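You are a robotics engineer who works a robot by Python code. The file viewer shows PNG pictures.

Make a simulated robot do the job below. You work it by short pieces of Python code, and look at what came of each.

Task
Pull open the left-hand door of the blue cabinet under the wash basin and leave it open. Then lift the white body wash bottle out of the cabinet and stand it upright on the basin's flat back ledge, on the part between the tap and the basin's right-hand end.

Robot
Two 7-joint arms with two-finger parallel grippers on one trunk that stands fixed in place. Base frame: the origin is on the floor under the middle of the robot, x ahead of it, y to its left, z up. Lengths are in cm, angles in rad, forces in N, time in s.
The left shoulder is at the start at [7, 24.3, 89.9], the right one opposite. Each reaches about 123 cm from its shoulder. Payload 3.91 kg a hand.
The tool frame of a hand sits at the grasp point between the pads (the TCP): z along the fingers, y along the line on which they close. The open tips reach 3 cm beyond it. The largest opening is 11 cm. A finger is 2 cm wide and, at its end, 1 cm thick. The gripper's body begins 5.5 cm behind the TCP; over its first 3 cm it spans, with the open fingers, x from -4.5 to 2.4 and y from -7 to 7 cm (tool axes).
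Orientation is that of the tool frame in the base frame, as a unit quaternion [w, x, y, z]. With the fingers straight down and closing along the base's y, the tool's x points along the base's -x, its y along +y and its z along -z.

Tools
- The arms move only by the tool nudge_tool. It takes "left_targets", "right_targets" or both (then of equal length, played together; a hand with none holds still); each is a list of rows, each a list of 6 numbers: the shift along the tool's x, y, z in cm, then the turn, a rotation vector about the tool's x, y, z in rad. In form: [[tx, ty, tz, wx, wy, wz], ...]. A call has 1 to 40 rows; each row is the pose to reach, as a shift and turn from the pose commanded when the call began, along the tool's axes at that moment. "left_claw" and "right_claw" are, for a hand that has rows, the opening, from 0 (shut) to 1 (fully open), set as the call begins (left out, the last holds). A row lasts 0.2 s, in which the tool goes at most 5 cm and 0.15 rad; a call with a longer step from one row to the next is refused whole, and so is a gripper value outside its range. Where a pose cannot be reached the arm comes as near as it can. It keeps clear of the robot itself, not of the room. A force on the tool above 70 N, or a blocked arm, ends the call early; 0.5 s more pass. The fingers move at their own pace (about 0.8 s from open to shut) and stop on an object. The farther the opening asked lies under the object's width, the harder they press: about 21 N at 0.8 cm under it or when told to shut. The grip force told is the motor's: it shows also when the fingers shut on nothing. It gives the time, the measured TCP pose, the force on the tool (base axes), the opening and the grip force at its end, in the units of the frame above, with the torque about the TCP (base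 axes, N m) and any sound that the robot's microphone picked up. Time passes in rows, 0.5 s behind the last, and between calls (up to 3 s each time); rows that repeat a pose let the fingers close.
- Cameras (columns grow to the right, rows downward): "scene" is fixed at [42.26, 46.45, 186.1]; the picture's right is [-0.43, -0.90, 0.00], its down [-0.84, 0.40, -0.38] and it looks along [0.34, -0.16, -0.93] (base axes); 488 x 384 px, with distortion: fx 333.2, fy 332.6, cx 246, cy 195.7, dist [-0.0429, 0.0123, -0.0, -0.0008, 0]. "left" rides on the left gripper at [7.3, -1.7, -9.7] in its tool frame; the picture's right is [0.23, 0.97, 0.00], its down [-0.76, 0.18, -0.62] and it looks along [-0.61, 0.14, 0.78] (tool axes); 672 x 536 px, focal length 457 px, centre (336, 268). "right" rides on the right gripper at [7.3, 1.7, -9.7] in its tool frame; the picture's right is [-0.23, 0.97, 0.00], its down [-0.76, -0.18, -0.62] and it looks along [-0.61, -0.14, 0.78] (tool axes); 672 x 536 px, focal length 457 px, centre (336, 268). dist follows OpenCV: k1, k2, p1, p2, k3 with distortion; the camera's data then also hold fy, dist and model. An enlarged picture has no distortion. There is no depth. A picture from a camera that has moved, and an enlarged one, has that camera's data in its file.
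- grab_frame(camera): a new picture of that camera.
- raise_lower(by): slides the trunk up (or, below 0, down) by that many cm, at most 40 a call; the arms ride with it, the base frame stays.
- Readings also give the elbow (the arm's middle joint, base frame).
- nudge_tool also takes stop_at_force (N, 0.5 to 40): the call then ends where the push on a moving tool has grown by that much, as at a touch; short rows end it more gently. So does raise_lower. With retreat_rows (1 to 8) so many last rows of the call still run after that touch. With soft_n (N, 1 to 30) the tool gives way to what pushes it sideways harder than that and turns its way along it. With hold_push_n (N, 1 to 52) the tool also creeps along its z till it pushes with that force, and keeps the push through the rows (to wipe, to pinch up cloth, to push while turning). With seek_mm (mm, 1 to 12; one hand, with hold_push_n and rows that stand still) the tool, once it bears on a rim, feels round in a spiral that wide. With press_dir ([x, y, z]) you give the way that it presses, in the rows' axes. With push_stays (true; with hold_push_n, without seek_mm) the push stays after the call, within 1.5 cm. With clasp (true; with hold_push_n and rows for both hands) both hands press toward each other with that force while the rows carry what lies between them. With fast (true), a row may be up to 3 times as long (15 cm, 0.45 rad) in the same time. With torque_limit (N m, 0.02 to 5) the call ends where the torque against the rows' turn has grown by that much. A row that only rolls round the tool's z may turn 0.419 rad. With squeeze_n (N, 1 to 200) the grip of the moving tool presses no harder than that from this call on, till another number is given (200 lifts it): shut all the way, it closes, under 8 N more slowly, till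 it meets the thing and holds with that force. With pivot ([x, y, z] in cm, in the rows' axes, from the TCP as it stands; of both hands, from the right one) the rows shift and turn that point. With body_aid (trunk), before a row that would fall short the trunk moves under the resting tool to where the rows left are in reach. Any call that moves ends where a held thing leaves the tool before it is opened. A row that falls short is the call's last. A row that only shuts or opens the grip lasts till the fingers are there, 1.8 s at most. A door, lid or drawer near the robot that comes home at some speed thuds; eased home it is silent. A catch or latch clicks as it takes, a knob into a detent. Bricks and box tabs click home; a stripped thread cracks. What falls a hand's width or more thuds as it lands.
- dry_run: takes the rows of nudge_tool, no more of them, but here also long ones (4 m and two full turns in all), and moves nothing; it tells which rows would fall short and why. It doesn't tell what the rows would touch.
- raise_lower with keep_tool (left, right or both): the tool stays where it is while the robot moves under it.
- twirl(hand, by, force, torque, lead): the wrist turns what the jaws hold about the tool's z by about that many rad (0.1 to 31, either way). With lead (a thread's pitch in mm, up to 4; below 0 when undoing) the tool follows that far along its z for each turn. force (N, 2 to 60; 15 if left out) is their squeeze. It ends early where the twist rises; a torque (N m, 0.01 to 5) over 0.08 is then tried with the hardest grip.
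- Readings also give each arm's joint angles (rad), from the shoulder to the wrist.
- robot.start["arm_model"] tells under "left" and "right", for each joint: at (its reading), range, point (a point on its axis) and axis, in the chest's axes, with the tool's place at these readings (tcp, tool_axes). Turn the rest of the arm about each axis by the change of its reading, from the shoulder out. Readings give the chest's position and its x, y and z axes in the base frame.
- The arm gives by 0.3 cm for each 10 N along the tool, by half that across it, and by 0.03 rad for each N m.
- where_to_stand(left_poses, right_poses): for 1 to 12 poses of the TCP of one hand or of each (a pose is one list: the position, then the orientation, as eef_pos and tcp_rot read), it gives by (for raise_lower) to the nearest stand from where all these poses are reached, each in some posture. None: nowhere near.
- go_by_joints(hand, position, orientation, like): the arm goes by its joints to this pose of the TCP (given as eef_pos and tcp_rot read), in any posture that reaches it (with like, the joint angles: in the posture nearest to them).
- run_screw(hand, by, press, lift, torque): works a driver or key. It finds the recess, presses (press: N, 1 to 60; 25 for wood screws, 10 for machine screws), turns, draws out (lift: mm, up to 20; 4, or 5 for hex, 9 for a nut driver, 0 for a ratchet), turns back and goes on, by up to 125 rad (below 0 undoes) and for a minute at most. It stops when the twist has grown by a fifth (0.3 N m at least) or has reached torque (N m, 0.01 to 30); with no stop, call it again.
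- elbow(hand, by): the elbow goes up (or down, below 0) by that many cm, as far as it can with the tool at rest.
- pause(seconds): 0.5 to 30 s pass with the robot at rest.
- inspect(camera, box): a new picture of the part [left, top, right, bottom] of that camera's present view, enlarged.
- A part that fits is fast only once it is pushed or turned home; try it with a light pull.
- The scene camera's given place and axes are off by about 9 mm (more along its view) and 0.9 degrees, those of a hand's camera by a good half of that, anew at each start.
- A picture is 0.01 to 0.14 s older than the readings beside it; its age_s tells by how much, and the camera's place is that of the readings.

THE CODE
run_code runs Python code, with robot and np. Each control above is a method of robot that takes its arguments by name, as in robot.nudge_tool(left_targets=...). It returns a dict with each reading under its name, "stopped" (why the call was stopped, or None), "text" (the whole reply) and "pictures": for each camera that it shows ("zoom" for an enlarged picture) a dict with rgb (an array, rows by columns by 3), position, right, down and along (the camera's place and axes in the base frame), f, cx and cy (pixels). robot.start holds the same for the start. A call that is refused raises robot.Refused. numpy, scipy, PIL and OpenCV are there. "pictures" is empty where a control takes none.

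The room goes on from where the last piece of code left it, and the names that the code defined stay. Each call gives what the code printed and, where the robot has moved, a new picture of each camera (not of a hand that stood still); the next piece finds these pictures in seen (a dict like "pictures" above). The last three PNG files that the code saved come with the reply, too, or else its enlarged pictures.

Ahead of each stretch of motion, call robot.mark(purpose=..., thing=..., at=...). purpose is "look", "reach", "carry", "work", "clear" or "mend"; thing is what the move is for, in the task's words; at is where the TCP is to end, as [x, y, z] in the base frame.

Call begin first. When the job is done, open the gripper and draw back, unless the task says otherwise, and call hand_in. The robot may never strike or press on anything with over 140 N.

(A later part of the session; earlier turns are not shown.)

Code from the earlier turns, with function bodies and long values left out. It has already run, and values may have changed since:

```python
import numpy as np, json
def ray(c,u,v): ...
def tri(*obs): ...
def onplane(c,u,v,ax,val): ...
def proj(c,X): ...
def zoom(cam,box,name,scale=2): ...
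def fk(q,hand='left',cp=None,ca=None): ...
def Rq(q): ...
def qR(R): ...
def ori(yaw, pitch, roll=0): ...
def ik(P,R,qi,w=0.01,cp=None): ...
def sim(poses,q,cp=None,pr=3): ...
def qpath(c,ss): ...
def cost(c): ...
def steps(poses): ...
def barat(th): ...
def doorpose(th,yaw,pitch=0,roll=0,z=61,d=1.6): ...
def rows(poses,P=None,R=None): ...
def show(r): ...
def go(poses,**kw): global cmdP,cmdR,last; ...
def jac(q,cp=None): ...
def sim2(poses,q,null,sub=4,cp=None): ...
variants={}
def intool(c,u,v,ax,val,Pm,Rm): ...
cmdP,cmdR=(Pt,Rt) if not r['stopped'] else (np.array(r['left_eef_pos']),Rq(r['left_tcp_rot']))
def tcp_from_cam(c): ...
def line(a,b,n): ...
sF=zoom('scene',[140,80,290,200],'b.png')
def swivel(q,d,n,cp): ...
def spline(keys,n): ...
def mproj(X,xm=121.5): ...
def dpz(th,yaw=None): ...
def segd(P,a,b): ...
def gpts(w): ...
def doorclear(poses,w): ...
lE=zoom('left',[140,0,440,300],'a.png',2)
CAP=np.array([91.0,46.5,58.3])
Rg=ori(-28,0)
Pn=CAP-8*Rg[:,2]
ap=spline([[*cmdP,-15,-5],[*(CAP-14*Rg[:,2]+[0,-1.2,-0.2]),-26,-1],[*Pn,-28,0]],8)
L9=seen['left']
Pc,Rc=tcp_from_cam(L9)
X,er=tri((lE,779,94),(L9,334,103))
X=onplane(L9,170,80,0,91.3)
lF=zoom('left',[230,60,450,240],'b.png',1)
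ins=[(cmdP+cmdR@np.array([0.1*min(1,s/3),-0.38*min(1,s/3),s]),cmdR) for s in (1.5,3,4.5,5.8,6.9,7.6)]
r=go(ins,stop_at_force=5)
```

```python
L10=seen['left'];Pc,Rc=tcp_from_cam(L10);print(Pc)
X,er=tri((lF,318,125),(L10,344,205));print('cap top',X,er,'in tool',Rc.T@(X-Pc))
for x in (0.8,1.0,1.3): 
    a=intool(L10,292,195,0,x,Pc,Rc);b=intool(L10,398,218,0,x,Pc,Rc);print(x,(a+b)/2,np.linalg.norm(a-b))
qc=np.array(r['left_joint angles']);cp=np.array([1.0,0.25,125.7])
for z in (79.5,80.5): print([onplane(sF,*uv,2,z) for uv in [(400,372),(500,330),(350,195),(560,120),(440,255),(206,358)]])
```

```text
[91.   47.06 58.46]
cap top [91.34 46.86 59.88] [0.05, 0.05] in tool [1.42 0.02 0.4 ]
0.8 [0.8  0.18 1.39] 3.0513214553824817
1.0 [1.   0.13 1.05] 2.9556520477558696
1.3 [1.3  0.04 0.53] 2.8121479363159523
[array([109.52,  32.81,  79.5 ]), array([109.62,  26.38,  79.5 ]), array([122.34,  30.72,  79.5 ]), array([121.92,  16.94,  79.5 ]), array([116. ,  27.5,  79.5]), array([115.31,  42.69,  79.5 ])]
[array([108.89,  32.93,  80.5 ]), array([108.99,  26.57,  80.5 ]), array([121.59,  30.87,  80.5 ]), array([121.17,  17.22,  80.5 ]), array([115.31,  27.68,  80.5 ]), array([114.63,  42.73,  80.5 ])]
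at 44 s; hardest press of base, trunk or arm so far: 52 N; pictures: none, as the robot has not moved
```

```python
def gpts(w):
    P=[]
    for s in (-1,1):
        for x in (-1,1):
            P+=[[x,s*(w/2+1),z] for z in np.linspace(0,3,5)]+[[x,s*(w/2+1.5),z] for z in np.linspace(-5.5,0,8)]
        for x in (-4.5,2.4):
            P+=[[x,s*y,-5.5] for y in np.linspace(0,5.8,8)]+[[x,s*5.8,z] for z in np.linspace(-11,-5.5,8)]
    P+=[[0,5*np.sin(a),-19+5*np.cos(a)] for a in np.linspace(0,6.28,24)]
    return np.array(P)
x0,y0,z0=cmdP
lift=[(cmdP+[0,0,0.5],cmdR),(cmdP+[0,0,1.1],cmdR)]
out=spline([[x0,y0,z0+1.1,-28,0],[x0-1.3,y0+0.7,z0+1.6,-28,0],[85.5,49.8,60.3,-24,0],[80,50.5,60.8,-17,0],[76.5,49.8,62,-13,0]],10)
bot=np.array([[91.35+2.2*np.sign(np.cos(a))*abs(np.cos(a))**.7,46.75+3.35*np.sign(np.sin(a))*abs(np.sin(a))**.7,50] for a in np.linspace(0,6.28,40)]);botT=(bot-cmdP)@cmdR
c1=doorclear(out,3).min()
c2=min(segd((p+np.r_[gpts(3),botT]@R.T)[:,:2],[83.9,43.6],[85.6,43.6]) for p,R in out)
c3=min(segd((p+np.r_[gpts(3),botT]@R.T)[:,:2],[91.5,52.9],[89.5,55.5]) for p,R in out)
print(c1,c2,c3)
assert min(c1,c2,c3)>0.9
r=go([(cmdP,cmdR)]*2,left_claw=0.0)
if not r['stopped'] and 2.3<r['left_gripper_width']<3.4:
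    robot.mark(purpose='carry',thing='white body wash bottle',at=[115,27.5,93.7])
    r=go(lift+out)
```

```text
3.4514891210021195 2.3662064496483226 2.0961141099064067
stopped None
left_eef_pos [90.82, 46.96, 58.39]
left_tcp_rot [0.173, 0.684, -0.172, 0.687]
left_ft_force [-0.4, -0.3, -0.5]
left_torque [-0.06, -0.01, -0.01]
left_gripper_width 2.77
left_grip_force 21.6
left_joint angles [0.415, 0.225, 0.318, 0.768, -1.227, 0.946, -2.005]
left_elbow [31.28, 37.39, 79.35]
chest position [1.33, 0.22, 125.61]
right_eef_pos [80.13, 6.07, 144.73]
> left joints allow a turn about the tool's z of: [0.873, -5.236]
> trunk travel left (down, up): [-70.4, 23.6]
> hardest press of base, trunk or arm so far: 52 N
> stops so far: 3
stopped None
left_eef_pos [76.4, 49.71, 61.94]
left_tcp_rot [0.08, 0.703, -0.079, 0.703]
left_ft_force [0.5, -0.3, -2.6]
left_torque [-0.01, 0.04, 0.04]
left_gripper_width 2.77
left_grip_force 20.9
left_joint angles [0.049, 0.134, 0.414, 1.344, -1.293, 0.675, -1.785]
left_elbow [13.06, 33.09, 72.76]
chest position [1.06, 0.25, 125.66]
right_eef_pos [80.14, 6.07, 144.73]
> left joints allow a turn about the tool's z of: [1.222, -6.283]
> trunk travel left (down, up): [-70.4, 23.6]
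> hardest press of base, trunk or arm so far: 52 N
> stops so far: 3
at 49 s; hardest press of base, trunk or arm so far: 52 N; pictures: scene, left
```

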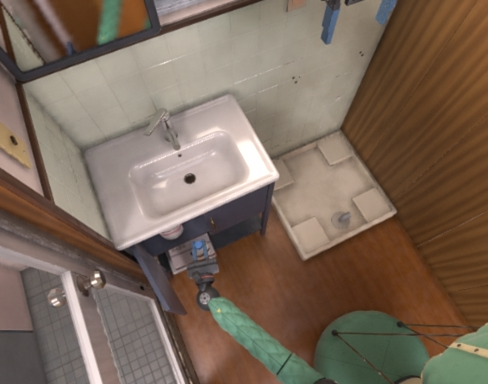

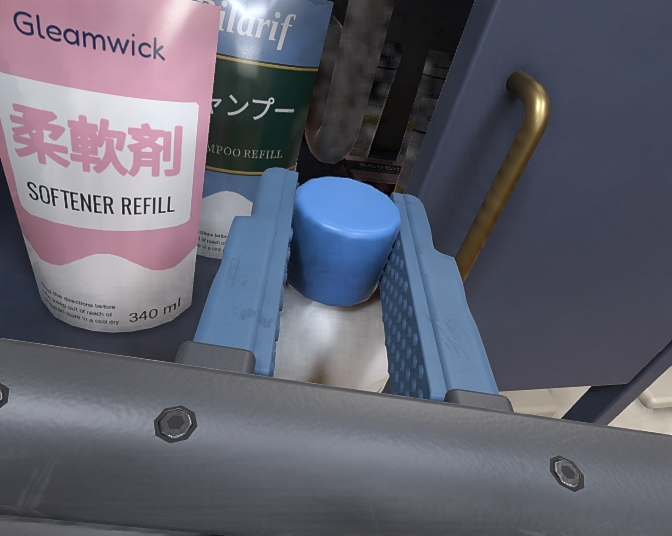

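```python
qc=np.array(r['left_joint angles'])
up=spline([[*cmdP,-13,0],[75.3,48.5,70,-13,0],[75,46.5,84,-13,0],[76.5,44,95,-13,0],[83,40,100.5,-14,0],[98,32,101,-15,0],[110,28,100,-15,0],[114.6,27.2,97.5,-15,0]],30)
print(steps(up))
for n in ('mid0','edge0.05','edge0.3'):
    o=sim2(up+[(np.array([114.6,27.2,93.5]),ori(-15,0))],qc,variants[n],cp=cp);print(n)
    for i in range(0,31,3): 
        F=fk(o[i],cp=cp);print(' ',F[0],o[i],'el',F[2][3],'wr',F[2][5])
print(doorclear(up[:10],3))
print(robot.dry_run(left_targets=rows(up+[(np.array([115.5,27.2,92.5]),ori(-15,0))]))['text'])
```

```text
(np.float64(2.9068748270394544), 0.006193560081675303)
mid0
  [76.   49.37 64.53] [ 0.03  0.15  0.39  1.4  -1.33  0.64 -1.72] el [12.32 33.65 72.62] wr [57.5  53.65 64.53]
  [75.22 48.18 72.19] [-0.03  0.21  0.31  1.59 -1.46  0.53 -1.46] el [ 9.18 36.79 73.05] wr [56.71 52.46 72.19]
  [75.03 47.14 79.95] [-0.06  0.3   0.25  1.75 -1.66  0.45 -1.13] el [ 7.88 41.1  74.22] wr [56.52 51.42 79.95]
  [75.19 45.82 87.79] [-0.03  0.32  0.25  1.88 -1.95  0.49 -0.8 ] el [ 9.08 42.06 74.58] wr [56.68 50.1  87.8 ]
  [76.53 43.96 95.1 ] [ 0.05  0.28  0.28  1.96 -2.15  0.62 -0.6 ] el [13.25 40.11 74.26] wr [58.03 48.24 95.1 ]
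  [ 81.82  40.67 100.22] [ 0.19  0.24  0.23  1.94 -2.29  0.7  -0.51] el [20.72 37.93 75.07] wr [ 63.38  45.22 100.22]
  [ 88.26  36.93 100.81] [ 0.31  0.2   0.17  1.82 -2.35  0.69 -0.52] el [26.63 35.44 76.4 ] wr [ 69.88  41.7  100.82]
  [ 95.38  33.16 100.99] [ 0.42  0.15  0.11  1.67 -2.39  0.64 -0.54] el [32.53 32.96 78.64] wr [ 77.03  38.07 100.99]
  [102.69  30.18 100.84] [ 0.55  0.12  0.06  1.48 -2.39  0.57 -0.59] el [38.2  31.22 81.85] wr [ 84.35  35.11 100.84]
  [110.08  27.98  99.99] [ 0.68  0.12 -0.    1.25 -2.31  0.46 -0.68] el [43.67 30.67 86.19] wr [91.74 32.91 99.99]
  [114.6  27.2  93.5] [ 0.75  0.16 -0.14  0.99 -1.93  0.28 -0.97] el [46.38 32.64 89.26] wr [96.26 32.12 93.5 ]
edge0.05
  [76.   49.37 64.53] [ 0.03  0.15  0.39  1.4  -1.33  0.64 -1.72] el [12.32 33.65 72.62] wr [57.5  53.65 64.53]
  [75.22 48.18 72.19] [-0.03  0.21  0.31  1.59 -1.46  0.53 -1.46] el [ 9.18 36.79 73.05] wr [56.71 52.46 72.19]
  [75.03 47.14 79.95] [-0.06  0.3   0.25  1.75 -1.66  0.45 -1.13] el [ 7.88 41.1  74.22] wr [56.52 51.42 79.95]
  [75.19 45.82 87.79] [-0.03  0.32  0.25  1.88 -1.95  0.49 -0.8 ] el [ 9.08 42.06 74.58] wr [56.68 50.1  87.8 ]
  [76.53 43.96 95.1 ] [ 0.05  0.28  0.28  1.96 -2.15  0.62 -0.6 ] el [13.25 40.11 74.26] wr [58.03 48.24 95.1 ]
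  [ 81.82  40.67 100.22] [ 0.19  0.24  0.23  1.94 -2.29  0.7  -0.51] el [20.72 37.93 75.07] wr [ 63.38  45.22 100.22]
  [ 88.26  36.93 100.81] [ 0.31  0.2   0.17  1.82 -2.35  0.69 -0.52] el [26.63 35.44 76.4 ] wr [ 69.88  41.7  100.82]
  [ 95.38  33.16 100.99] [ 0.42  0.15  0.11  1.67 -2.39  0.64 -0.54] el [32.53 32.96 78.64] wr [ 77.03  38.07 100.99]
  [102.69  30.18 100.84] [ 0.55  0.12  0.06  1.48 -2.39  0.57 -0.59] el [38.2  31.22 81.85] wr [ 84.35  35.11 100.84]
  [110.08  27.98  99.99] [ 0.68  0.12 -0.    1.25 -2.31  0.46 -0.68] el [43.67 30.67 86.19] wr [91.74 32.91 99.99]
  [114.6  27.2  93.5] [ 0.75  0.16 -0.14  0.99 -1.93  0.28 -0.97] el [46.38 32.64 89.26] wr [96.26 32.12 93.5 ]
edge0.3
  [76.   49.37 64.53] [ 0.03  0.15  0.39  1.4  -1.33  0.64 -1.72] el [12.32 33.65 72.62] wr [57.5  53.65 64.53]
  [75.22 48.18 72.19] [-0.03  0.21  0.31  1.59 -1.46  0.53 -1.46] el [ 9.18 36.79 73.05] wr [56.71 52.46 72.19]
  [75.03 47.14 79.95] [-0.06  0.3   0.25  1.75 -1.66  0.45 -1.13] el [ 7.88 41.1  74.22] wr [56.52 51.42 79.95]
  [75.19 45.82 87.79] [-0.03  0.32  0.25  1.88 -1.95  0.49 -0.8 ] el [ 9.08 42.06 74.58] wr [56.68 50.1  87.8 ]
  [76.53 43.96 95.1 ] [ 0.05  0.28  0.28  1.96 -2.15  0.62 -0.6 ] el [13.25 40.11 74.26] wr [58.03 48.24 95.1 ]
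  [ 81.82  40.67 100.22] [ 0.19  0.24  0.23  1.94 -2.29  0.7  -0.51] el [20.72 37.93 75.07] wr [ 63.38  45.22 100.22]
  [ 88.26  36.93 100.81] [ 0.31  0.2   0.17  1.82 -2.35  0.69 -0.52] el [26.63 35.44 76.4 ] wr [ 69.88  41.7  100.82]
  [ 95.38  33.16 100.99] [ 0.42  0.15  0.11  1.67 -2.39  0.64 -0.54] el [32.53 32.96 78.64] wr [ 77.03  38.07 100.99]
  [102.69  30.18 100.84] [ 0.55  0.12  0.06  1.48 -2.39  0.57 -0.59] el [38.2  31.22 81.85] wr [ 84.35  35.11 100.84]
  [110.08  27.98  99.99] [ 0.68  0.12 -0.    1.25 -2.31  0.46 -0.68] el [43.67 30.67 86.19] wr [91.74 32.91 99.99]
  [114.6  27.2  93.5] [ 0.75  0.16 -0.14  0.99 -1.93  0.28 -0.97] el [46.38 32.64 89.26] wr [96.26 32.12 93.5 ]
[6.11 6.54 6.95 7.34 7.69 8.03 8.39 8.78 9.22 9.69]
every row is in reach
at 49 s; hardest press of base, trunk or arm so far: 52 N; pictures: scene
```

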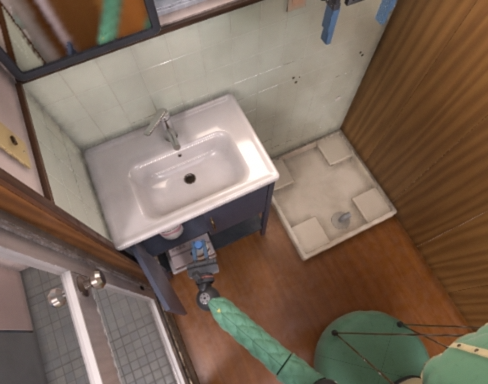

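```python
up=spline([[*cmdP,-13,0],[75.3,48.5,70,-13,0],[75,46.5,84,-13,0],[76.5,44,95,-13,0],[83,40,100.5,-14,0],[98,32,101,-15,0],[110,28,99.8,-15,0],[115.0,27.2,96.5,-15,0]],120)
s_=np.linspace(0,1,35)[1:];idx=np.clip(np.round(120*(0.4*s_+0.6*(3*s_**2-2*s_**3))).astype(int)-1,0,119)
up=[up[i] for i in idx];print(steps(up))
robot.mark(purpose='carry',thing='white body wash bottle',at=[115,27.2,93.5])
r=go(up)
sL=zoom('scene',[150,70,270,170],'a.png')
rC=zoom('right',[400,60,600,240],'b.png',1)
```

```text
(np.float64(3.651862337661191), 0.00739600064793846)
stopped None
left_eef_pos [115.08, 27.19, 96.55]
left_tcp_rot [0.093, 0.701, -0.091, 0.702]
left_ft_force [0.8, -0.1, -3.7]
left_torque [0.04, 0.05, -0.02]
left_gripper_width 2.77
left_grip_force 20.9
left_joint angles [0.747, 0.129, -0.058, 1.075, -2.133, 0.356, -0.84]
left_elbow [46.35, 31.39, 89.21]
chest position [1.43, 0.11, 125.81]
right_eef_pos [80.14, 6.09, 144.7]
> left joints allow a turn about the tool's z of: [3.491, -2.967]
> trunk travel left (down, up): [-70.4, 23.6]
> hardest press of base, trunk or arm so far: 52 N
> stops so far: 3
at 56 s; hardest press of base, trunk or arm so far: 52 N; pictures: scene, left, a.png, b.png
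```

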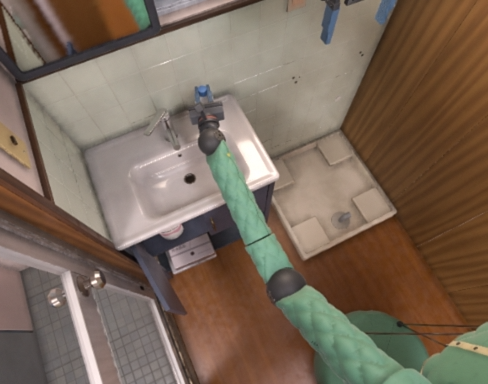

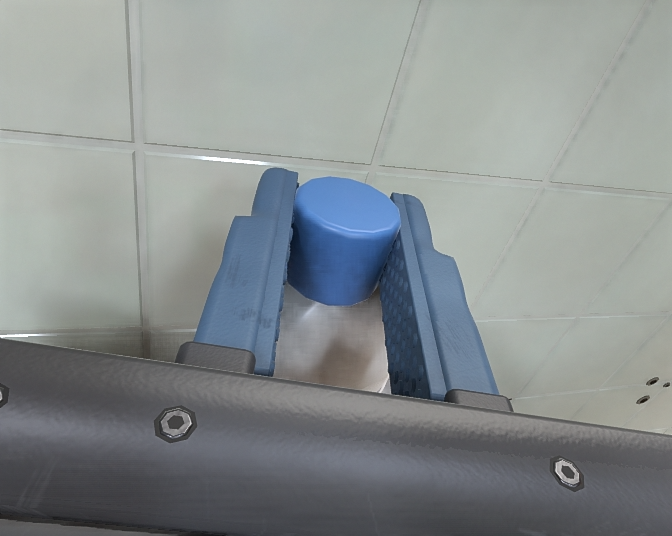

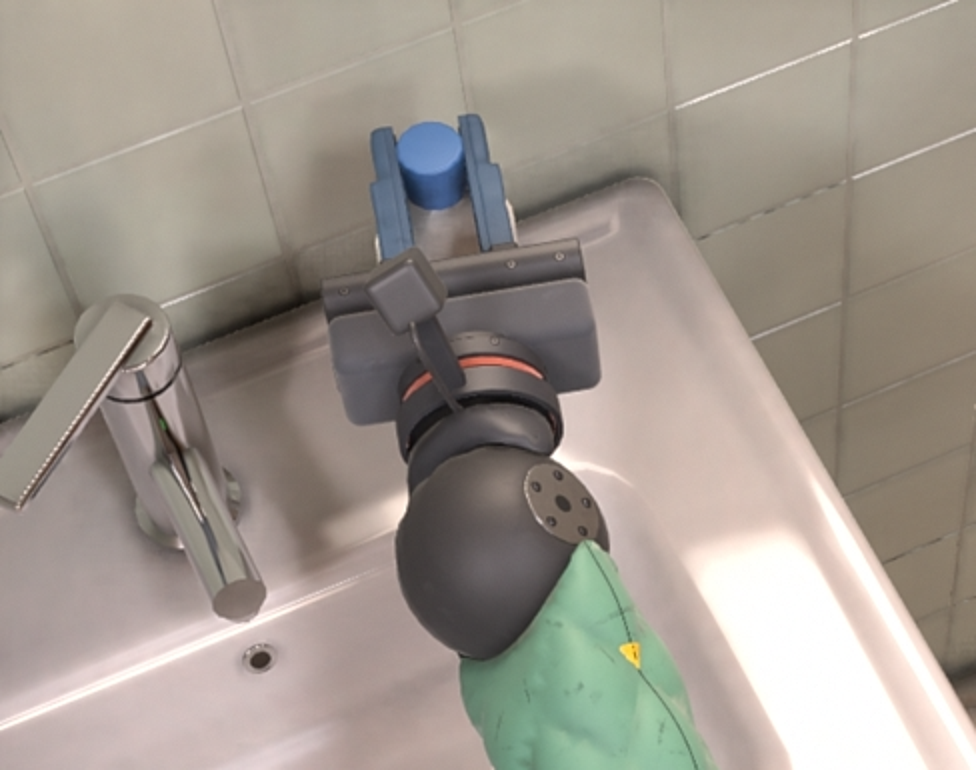

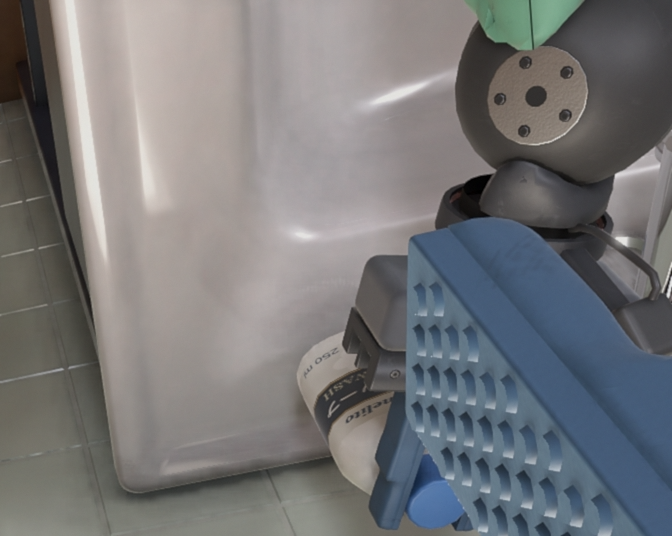

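```python
X,er=tri((sL,430,148),(rC,435,505));print('cap',X,er,'ledge from',onplane(rC,330,240,2,80),'to',onplane(rC,300,440,2,80))
if 113.5<X[0]<117.5:
    dn=[(cmdP-[0,0,d],cmdR) for d in np.r_[0.5,1.0,1.4,np.arange(1.7,5.6,0.2)]]
    r=go(dn,stop_at_force=3)
```

```text
cap [115.69  27.49  97.71] [0.35, 0.35] ledge from [109.52  27.26  80.  ] to [122.66  25.27  80.  ]
stopped stopped in row 16 (left hand): the force on the tool changed by as much as was asked; the commanded pose now lies on the row's line, as far along as the tool got
left_eef_pos [114.89, 27.1, 93.04]
left_tcp_rot [0.092, 0.701, -0.09, 0.702]
left_ft_force [-0.7, 0.4, -2.4]
left_torque [0.02, 0.04, -0.02]
left_gripper_width 2.77
left_grip_force 20.6
left_joint angles [0.735, 0.143, -0.094, 1.028, -1.983, 0.305, -0.965]
left_elbow [45.65, 31.53, 88.63]
chest position [1.42, 0.11, 125.83]
right_eef_pos [80.16, 6.07, 144.7]
> left joints allow a turn about the tool's z of: [3.491, -3.84]
> trunk travel left (down, up): [-70.4, 23.6]
> hardest press of base, trunk or arm so far: 52 N
> stops so far: 3
> stopped in row 16 (left hand): the force on the tool changed by as much as was asked; the commanded pose now lies on the row's line, as far along as the tool got
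at 60 s; hardest press of base, trunk or arm so far: 52 N; pictures: scene, left
```

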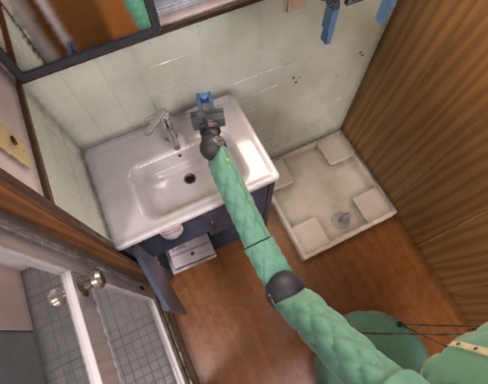

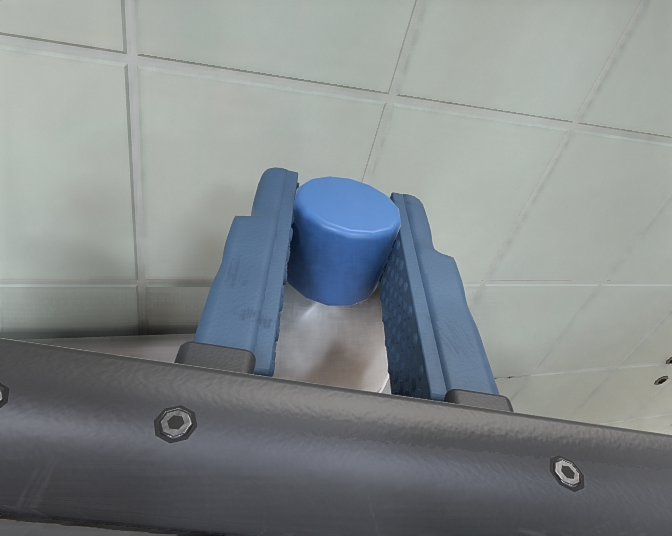

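```python
P=cmdP-[0,0,0.15]
r=go([(P,cmdR)]*4)
print(r['text'])
```

```text
stopped None
left_eef_pos [114.91, 27.07, 92.99]
left_tcp_rot [0.095, 0.699, -0.093, 0.702]
left_ft_force [0.2, -0.3, 0.8]
left_torque [-0.01, 0.02, 0.03]
left_gripper_width 2.77
left_grip_force 21.5
left_joint angles [0.738, 0.148, -0.105, 1.021, -1.941, 0.304, -0.993]
left_elbow [45.79, 31.81, 88.91]
chest position [1.49, 0.12, 125.78]
right_eef_pos [80.12, 6.06, 144.73]
> left joints allow a turn about the tool's z of: [3.491, -3.84]
> trunk travel left (down, up): [-70.4, 23.6]
> hardest press of base, trunk or arm so far: 52 N
> stops so far: 3
time_s: 61.1
left_eef_pos: [114.91, 27.07, 92.99]
left_tcp_rot: [0.095, 0.699, -0.093, 0.702]
left_ft_force: [0.2, -0.3, 0.8]
left_mean force: [0.68, -0.37, -0.09]
left_torque: [-0.01, 0.02, 0.03]
left_gripper_width: 2.77
left_grip_force: 21.5
left_joint angles: [0.738, 0.148, -0.105, 1.021, -1.941, 0.304, -0.993]
left_elbow: [45.79, 31.81, 88.91]
right_eef_pos: [80.12, 6.06, 144.73]
right_tcp_rot: [-0.001, 0.0, 1.0, -0.002]
right_ft_force: [0.0, 0.6, -0.4]
right_mean force: [-0.02, -0.05, -0.16]
right_torque: [-0.01, 0.0, -0.02]
right_gripper_width: 10.98
right_grip_force: 0.1
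right_joint angles: [1.862, 0.246, -1.239, 1.332, 1.761, -2.016, 1.173]
right_elbow: [57.88, -34.32, 142.42]
left joints allow a turn about the tool's z of: [3.491, -3.84]
trunk travel left (down, up): [-70.4, 23.6]
chest position: [1.49, 0.12, 125.78]
chest axes: [[0.9999, -0.0001, -0.0115], [0.0001, 1.0, -0.0011], [0.0115, 0.0011, 0.9999]]
hardest press of base, trunk or arm so far: 52 N
stops so far: 3
at 61 s; hardest press of base, trunk or arm so far: 52 N; pictures: scene, left
```

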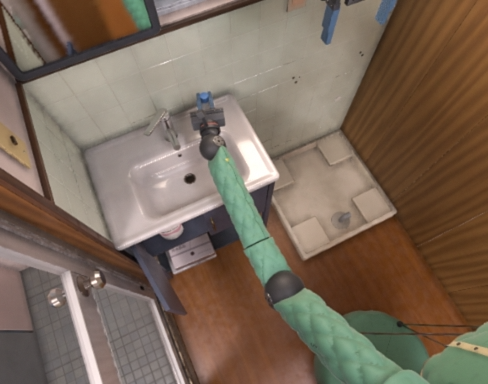

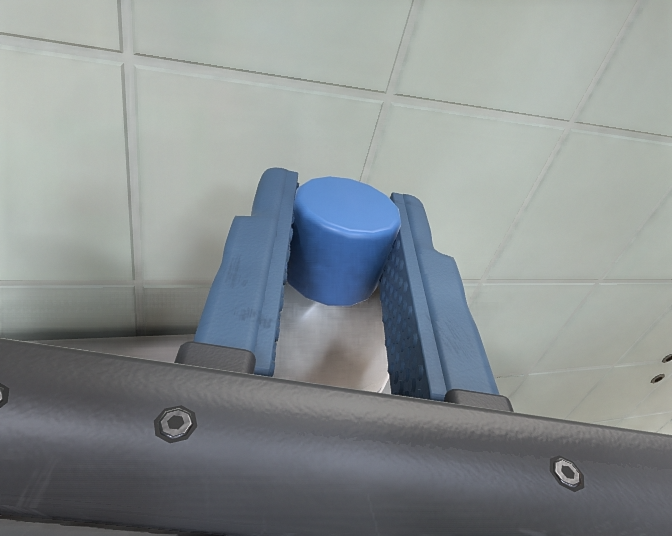

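```python
Pe=cmdP+np.array([-23,3.5,4.0])
ret=[(cmdP,cmdR)]*4+[(cmdP+(Pe-cmdP)*s,cmdR) for s in (0.04,0.11,0.2,0.32,0.46,0.6,0.74,0.86,0.95,1)]
o=sim2(ret,np.array(r['left_joint angles']),variants['edge0.05'],cp=cp);print(fk(o[-1],cp=cp)[2][3])
robot.mark(purpose='clear',thing='white body wash bottle',at=Pe.round(1).tolist())
r=go(ret,left_claw=1.0)
sM=zoom('scene',[140,80,290,200],'a.png')
sN=zoom('scene',[105,195,250,330],'b.png')
sO=zoom('scene',[155,200,225,255],'c.png')
```

```text
[28.18 30.7  76.2 ]
stopped None
left_eef_pos [92.01, 30.75, 96.8]
left_tcp_rot [0.094, 0.7, -0.094, 0.702]
left_ft_force [-0.1, 0.5, 0.3]
left_torque [0.0, 0.04, 0.0]
left_gripper_width 11.0
left_grip_force 0.1
left_joint angles [0.326, 0.113, 0.11, 1.751, -2.386, 0.613, -0.578]
left_elbow [27.89, 30.79, 76.03]
chest position [1.17, 0.05, 125.91]
right_eef_pos [80.08, 5.91, 144.71]
> left joints allow a turn about the tool's z of: [3.316, -0.873]
> trunk travel left (down, up): [-70.4, 23.6]
> hardest press of base, trunk or arm so far: 52 N
> stops so far: 3
at 65 s; hardest press of base, trunk or arm so far: 52 N; pictures: scene, left, a.png, b.png, c.png
```

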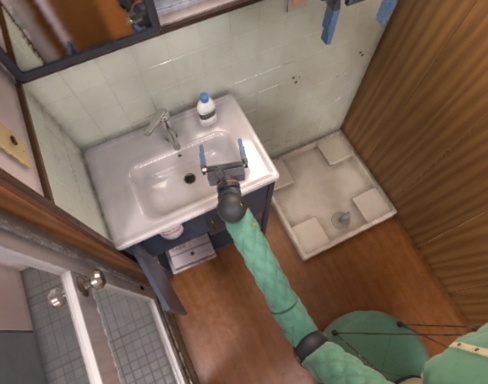

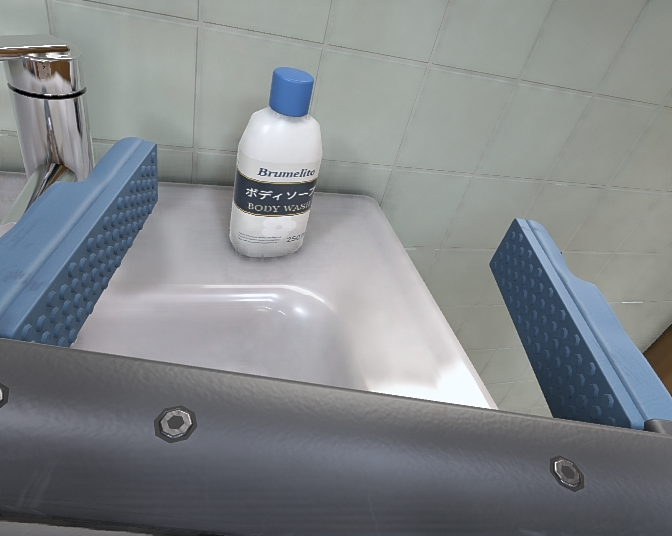

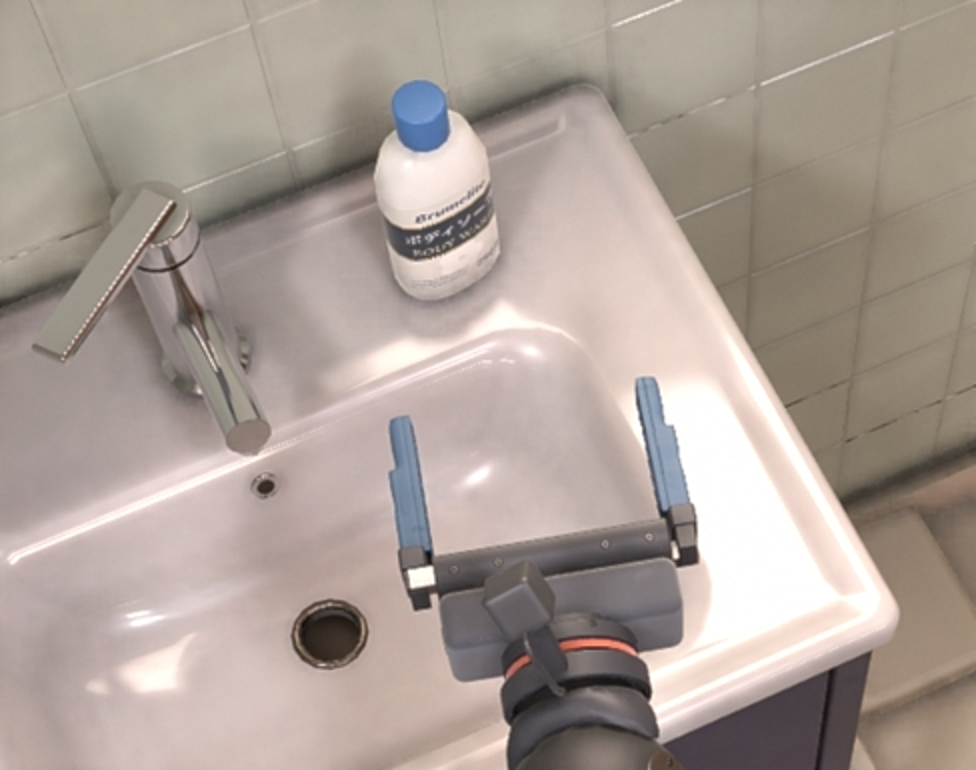

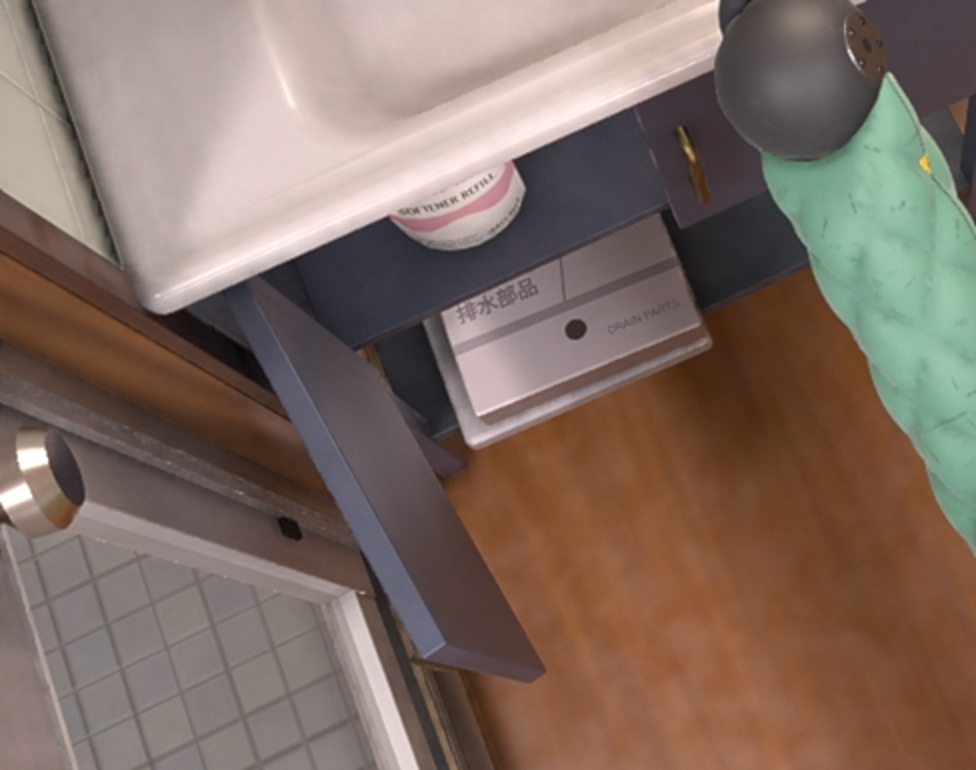

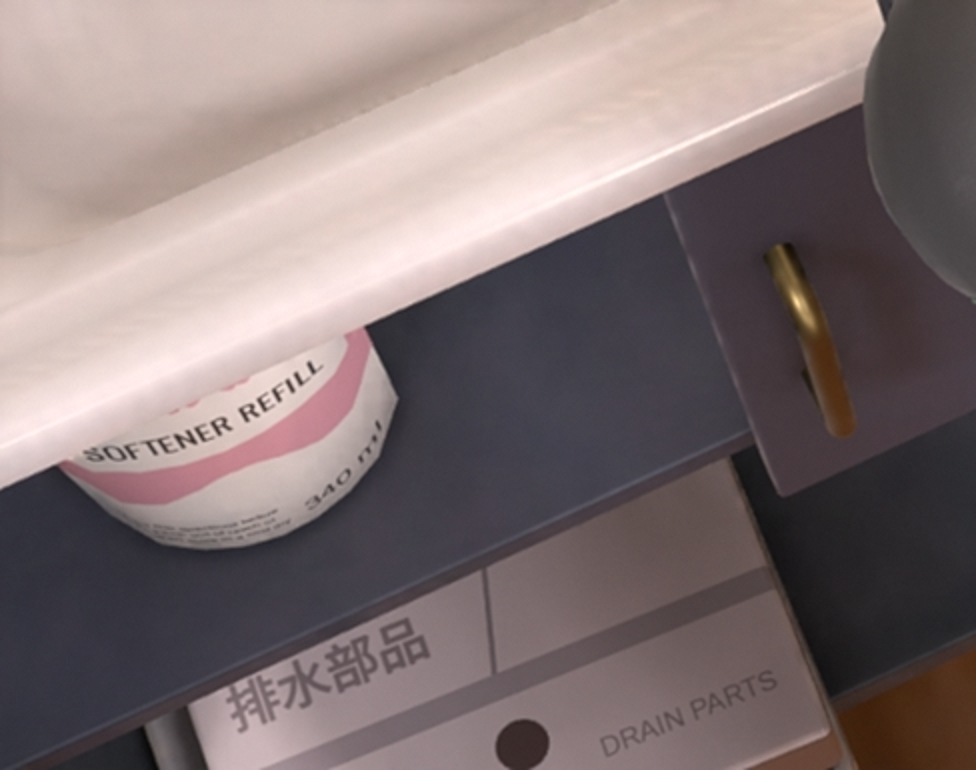

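Request:
hand_in()

```text
Handed in.
```

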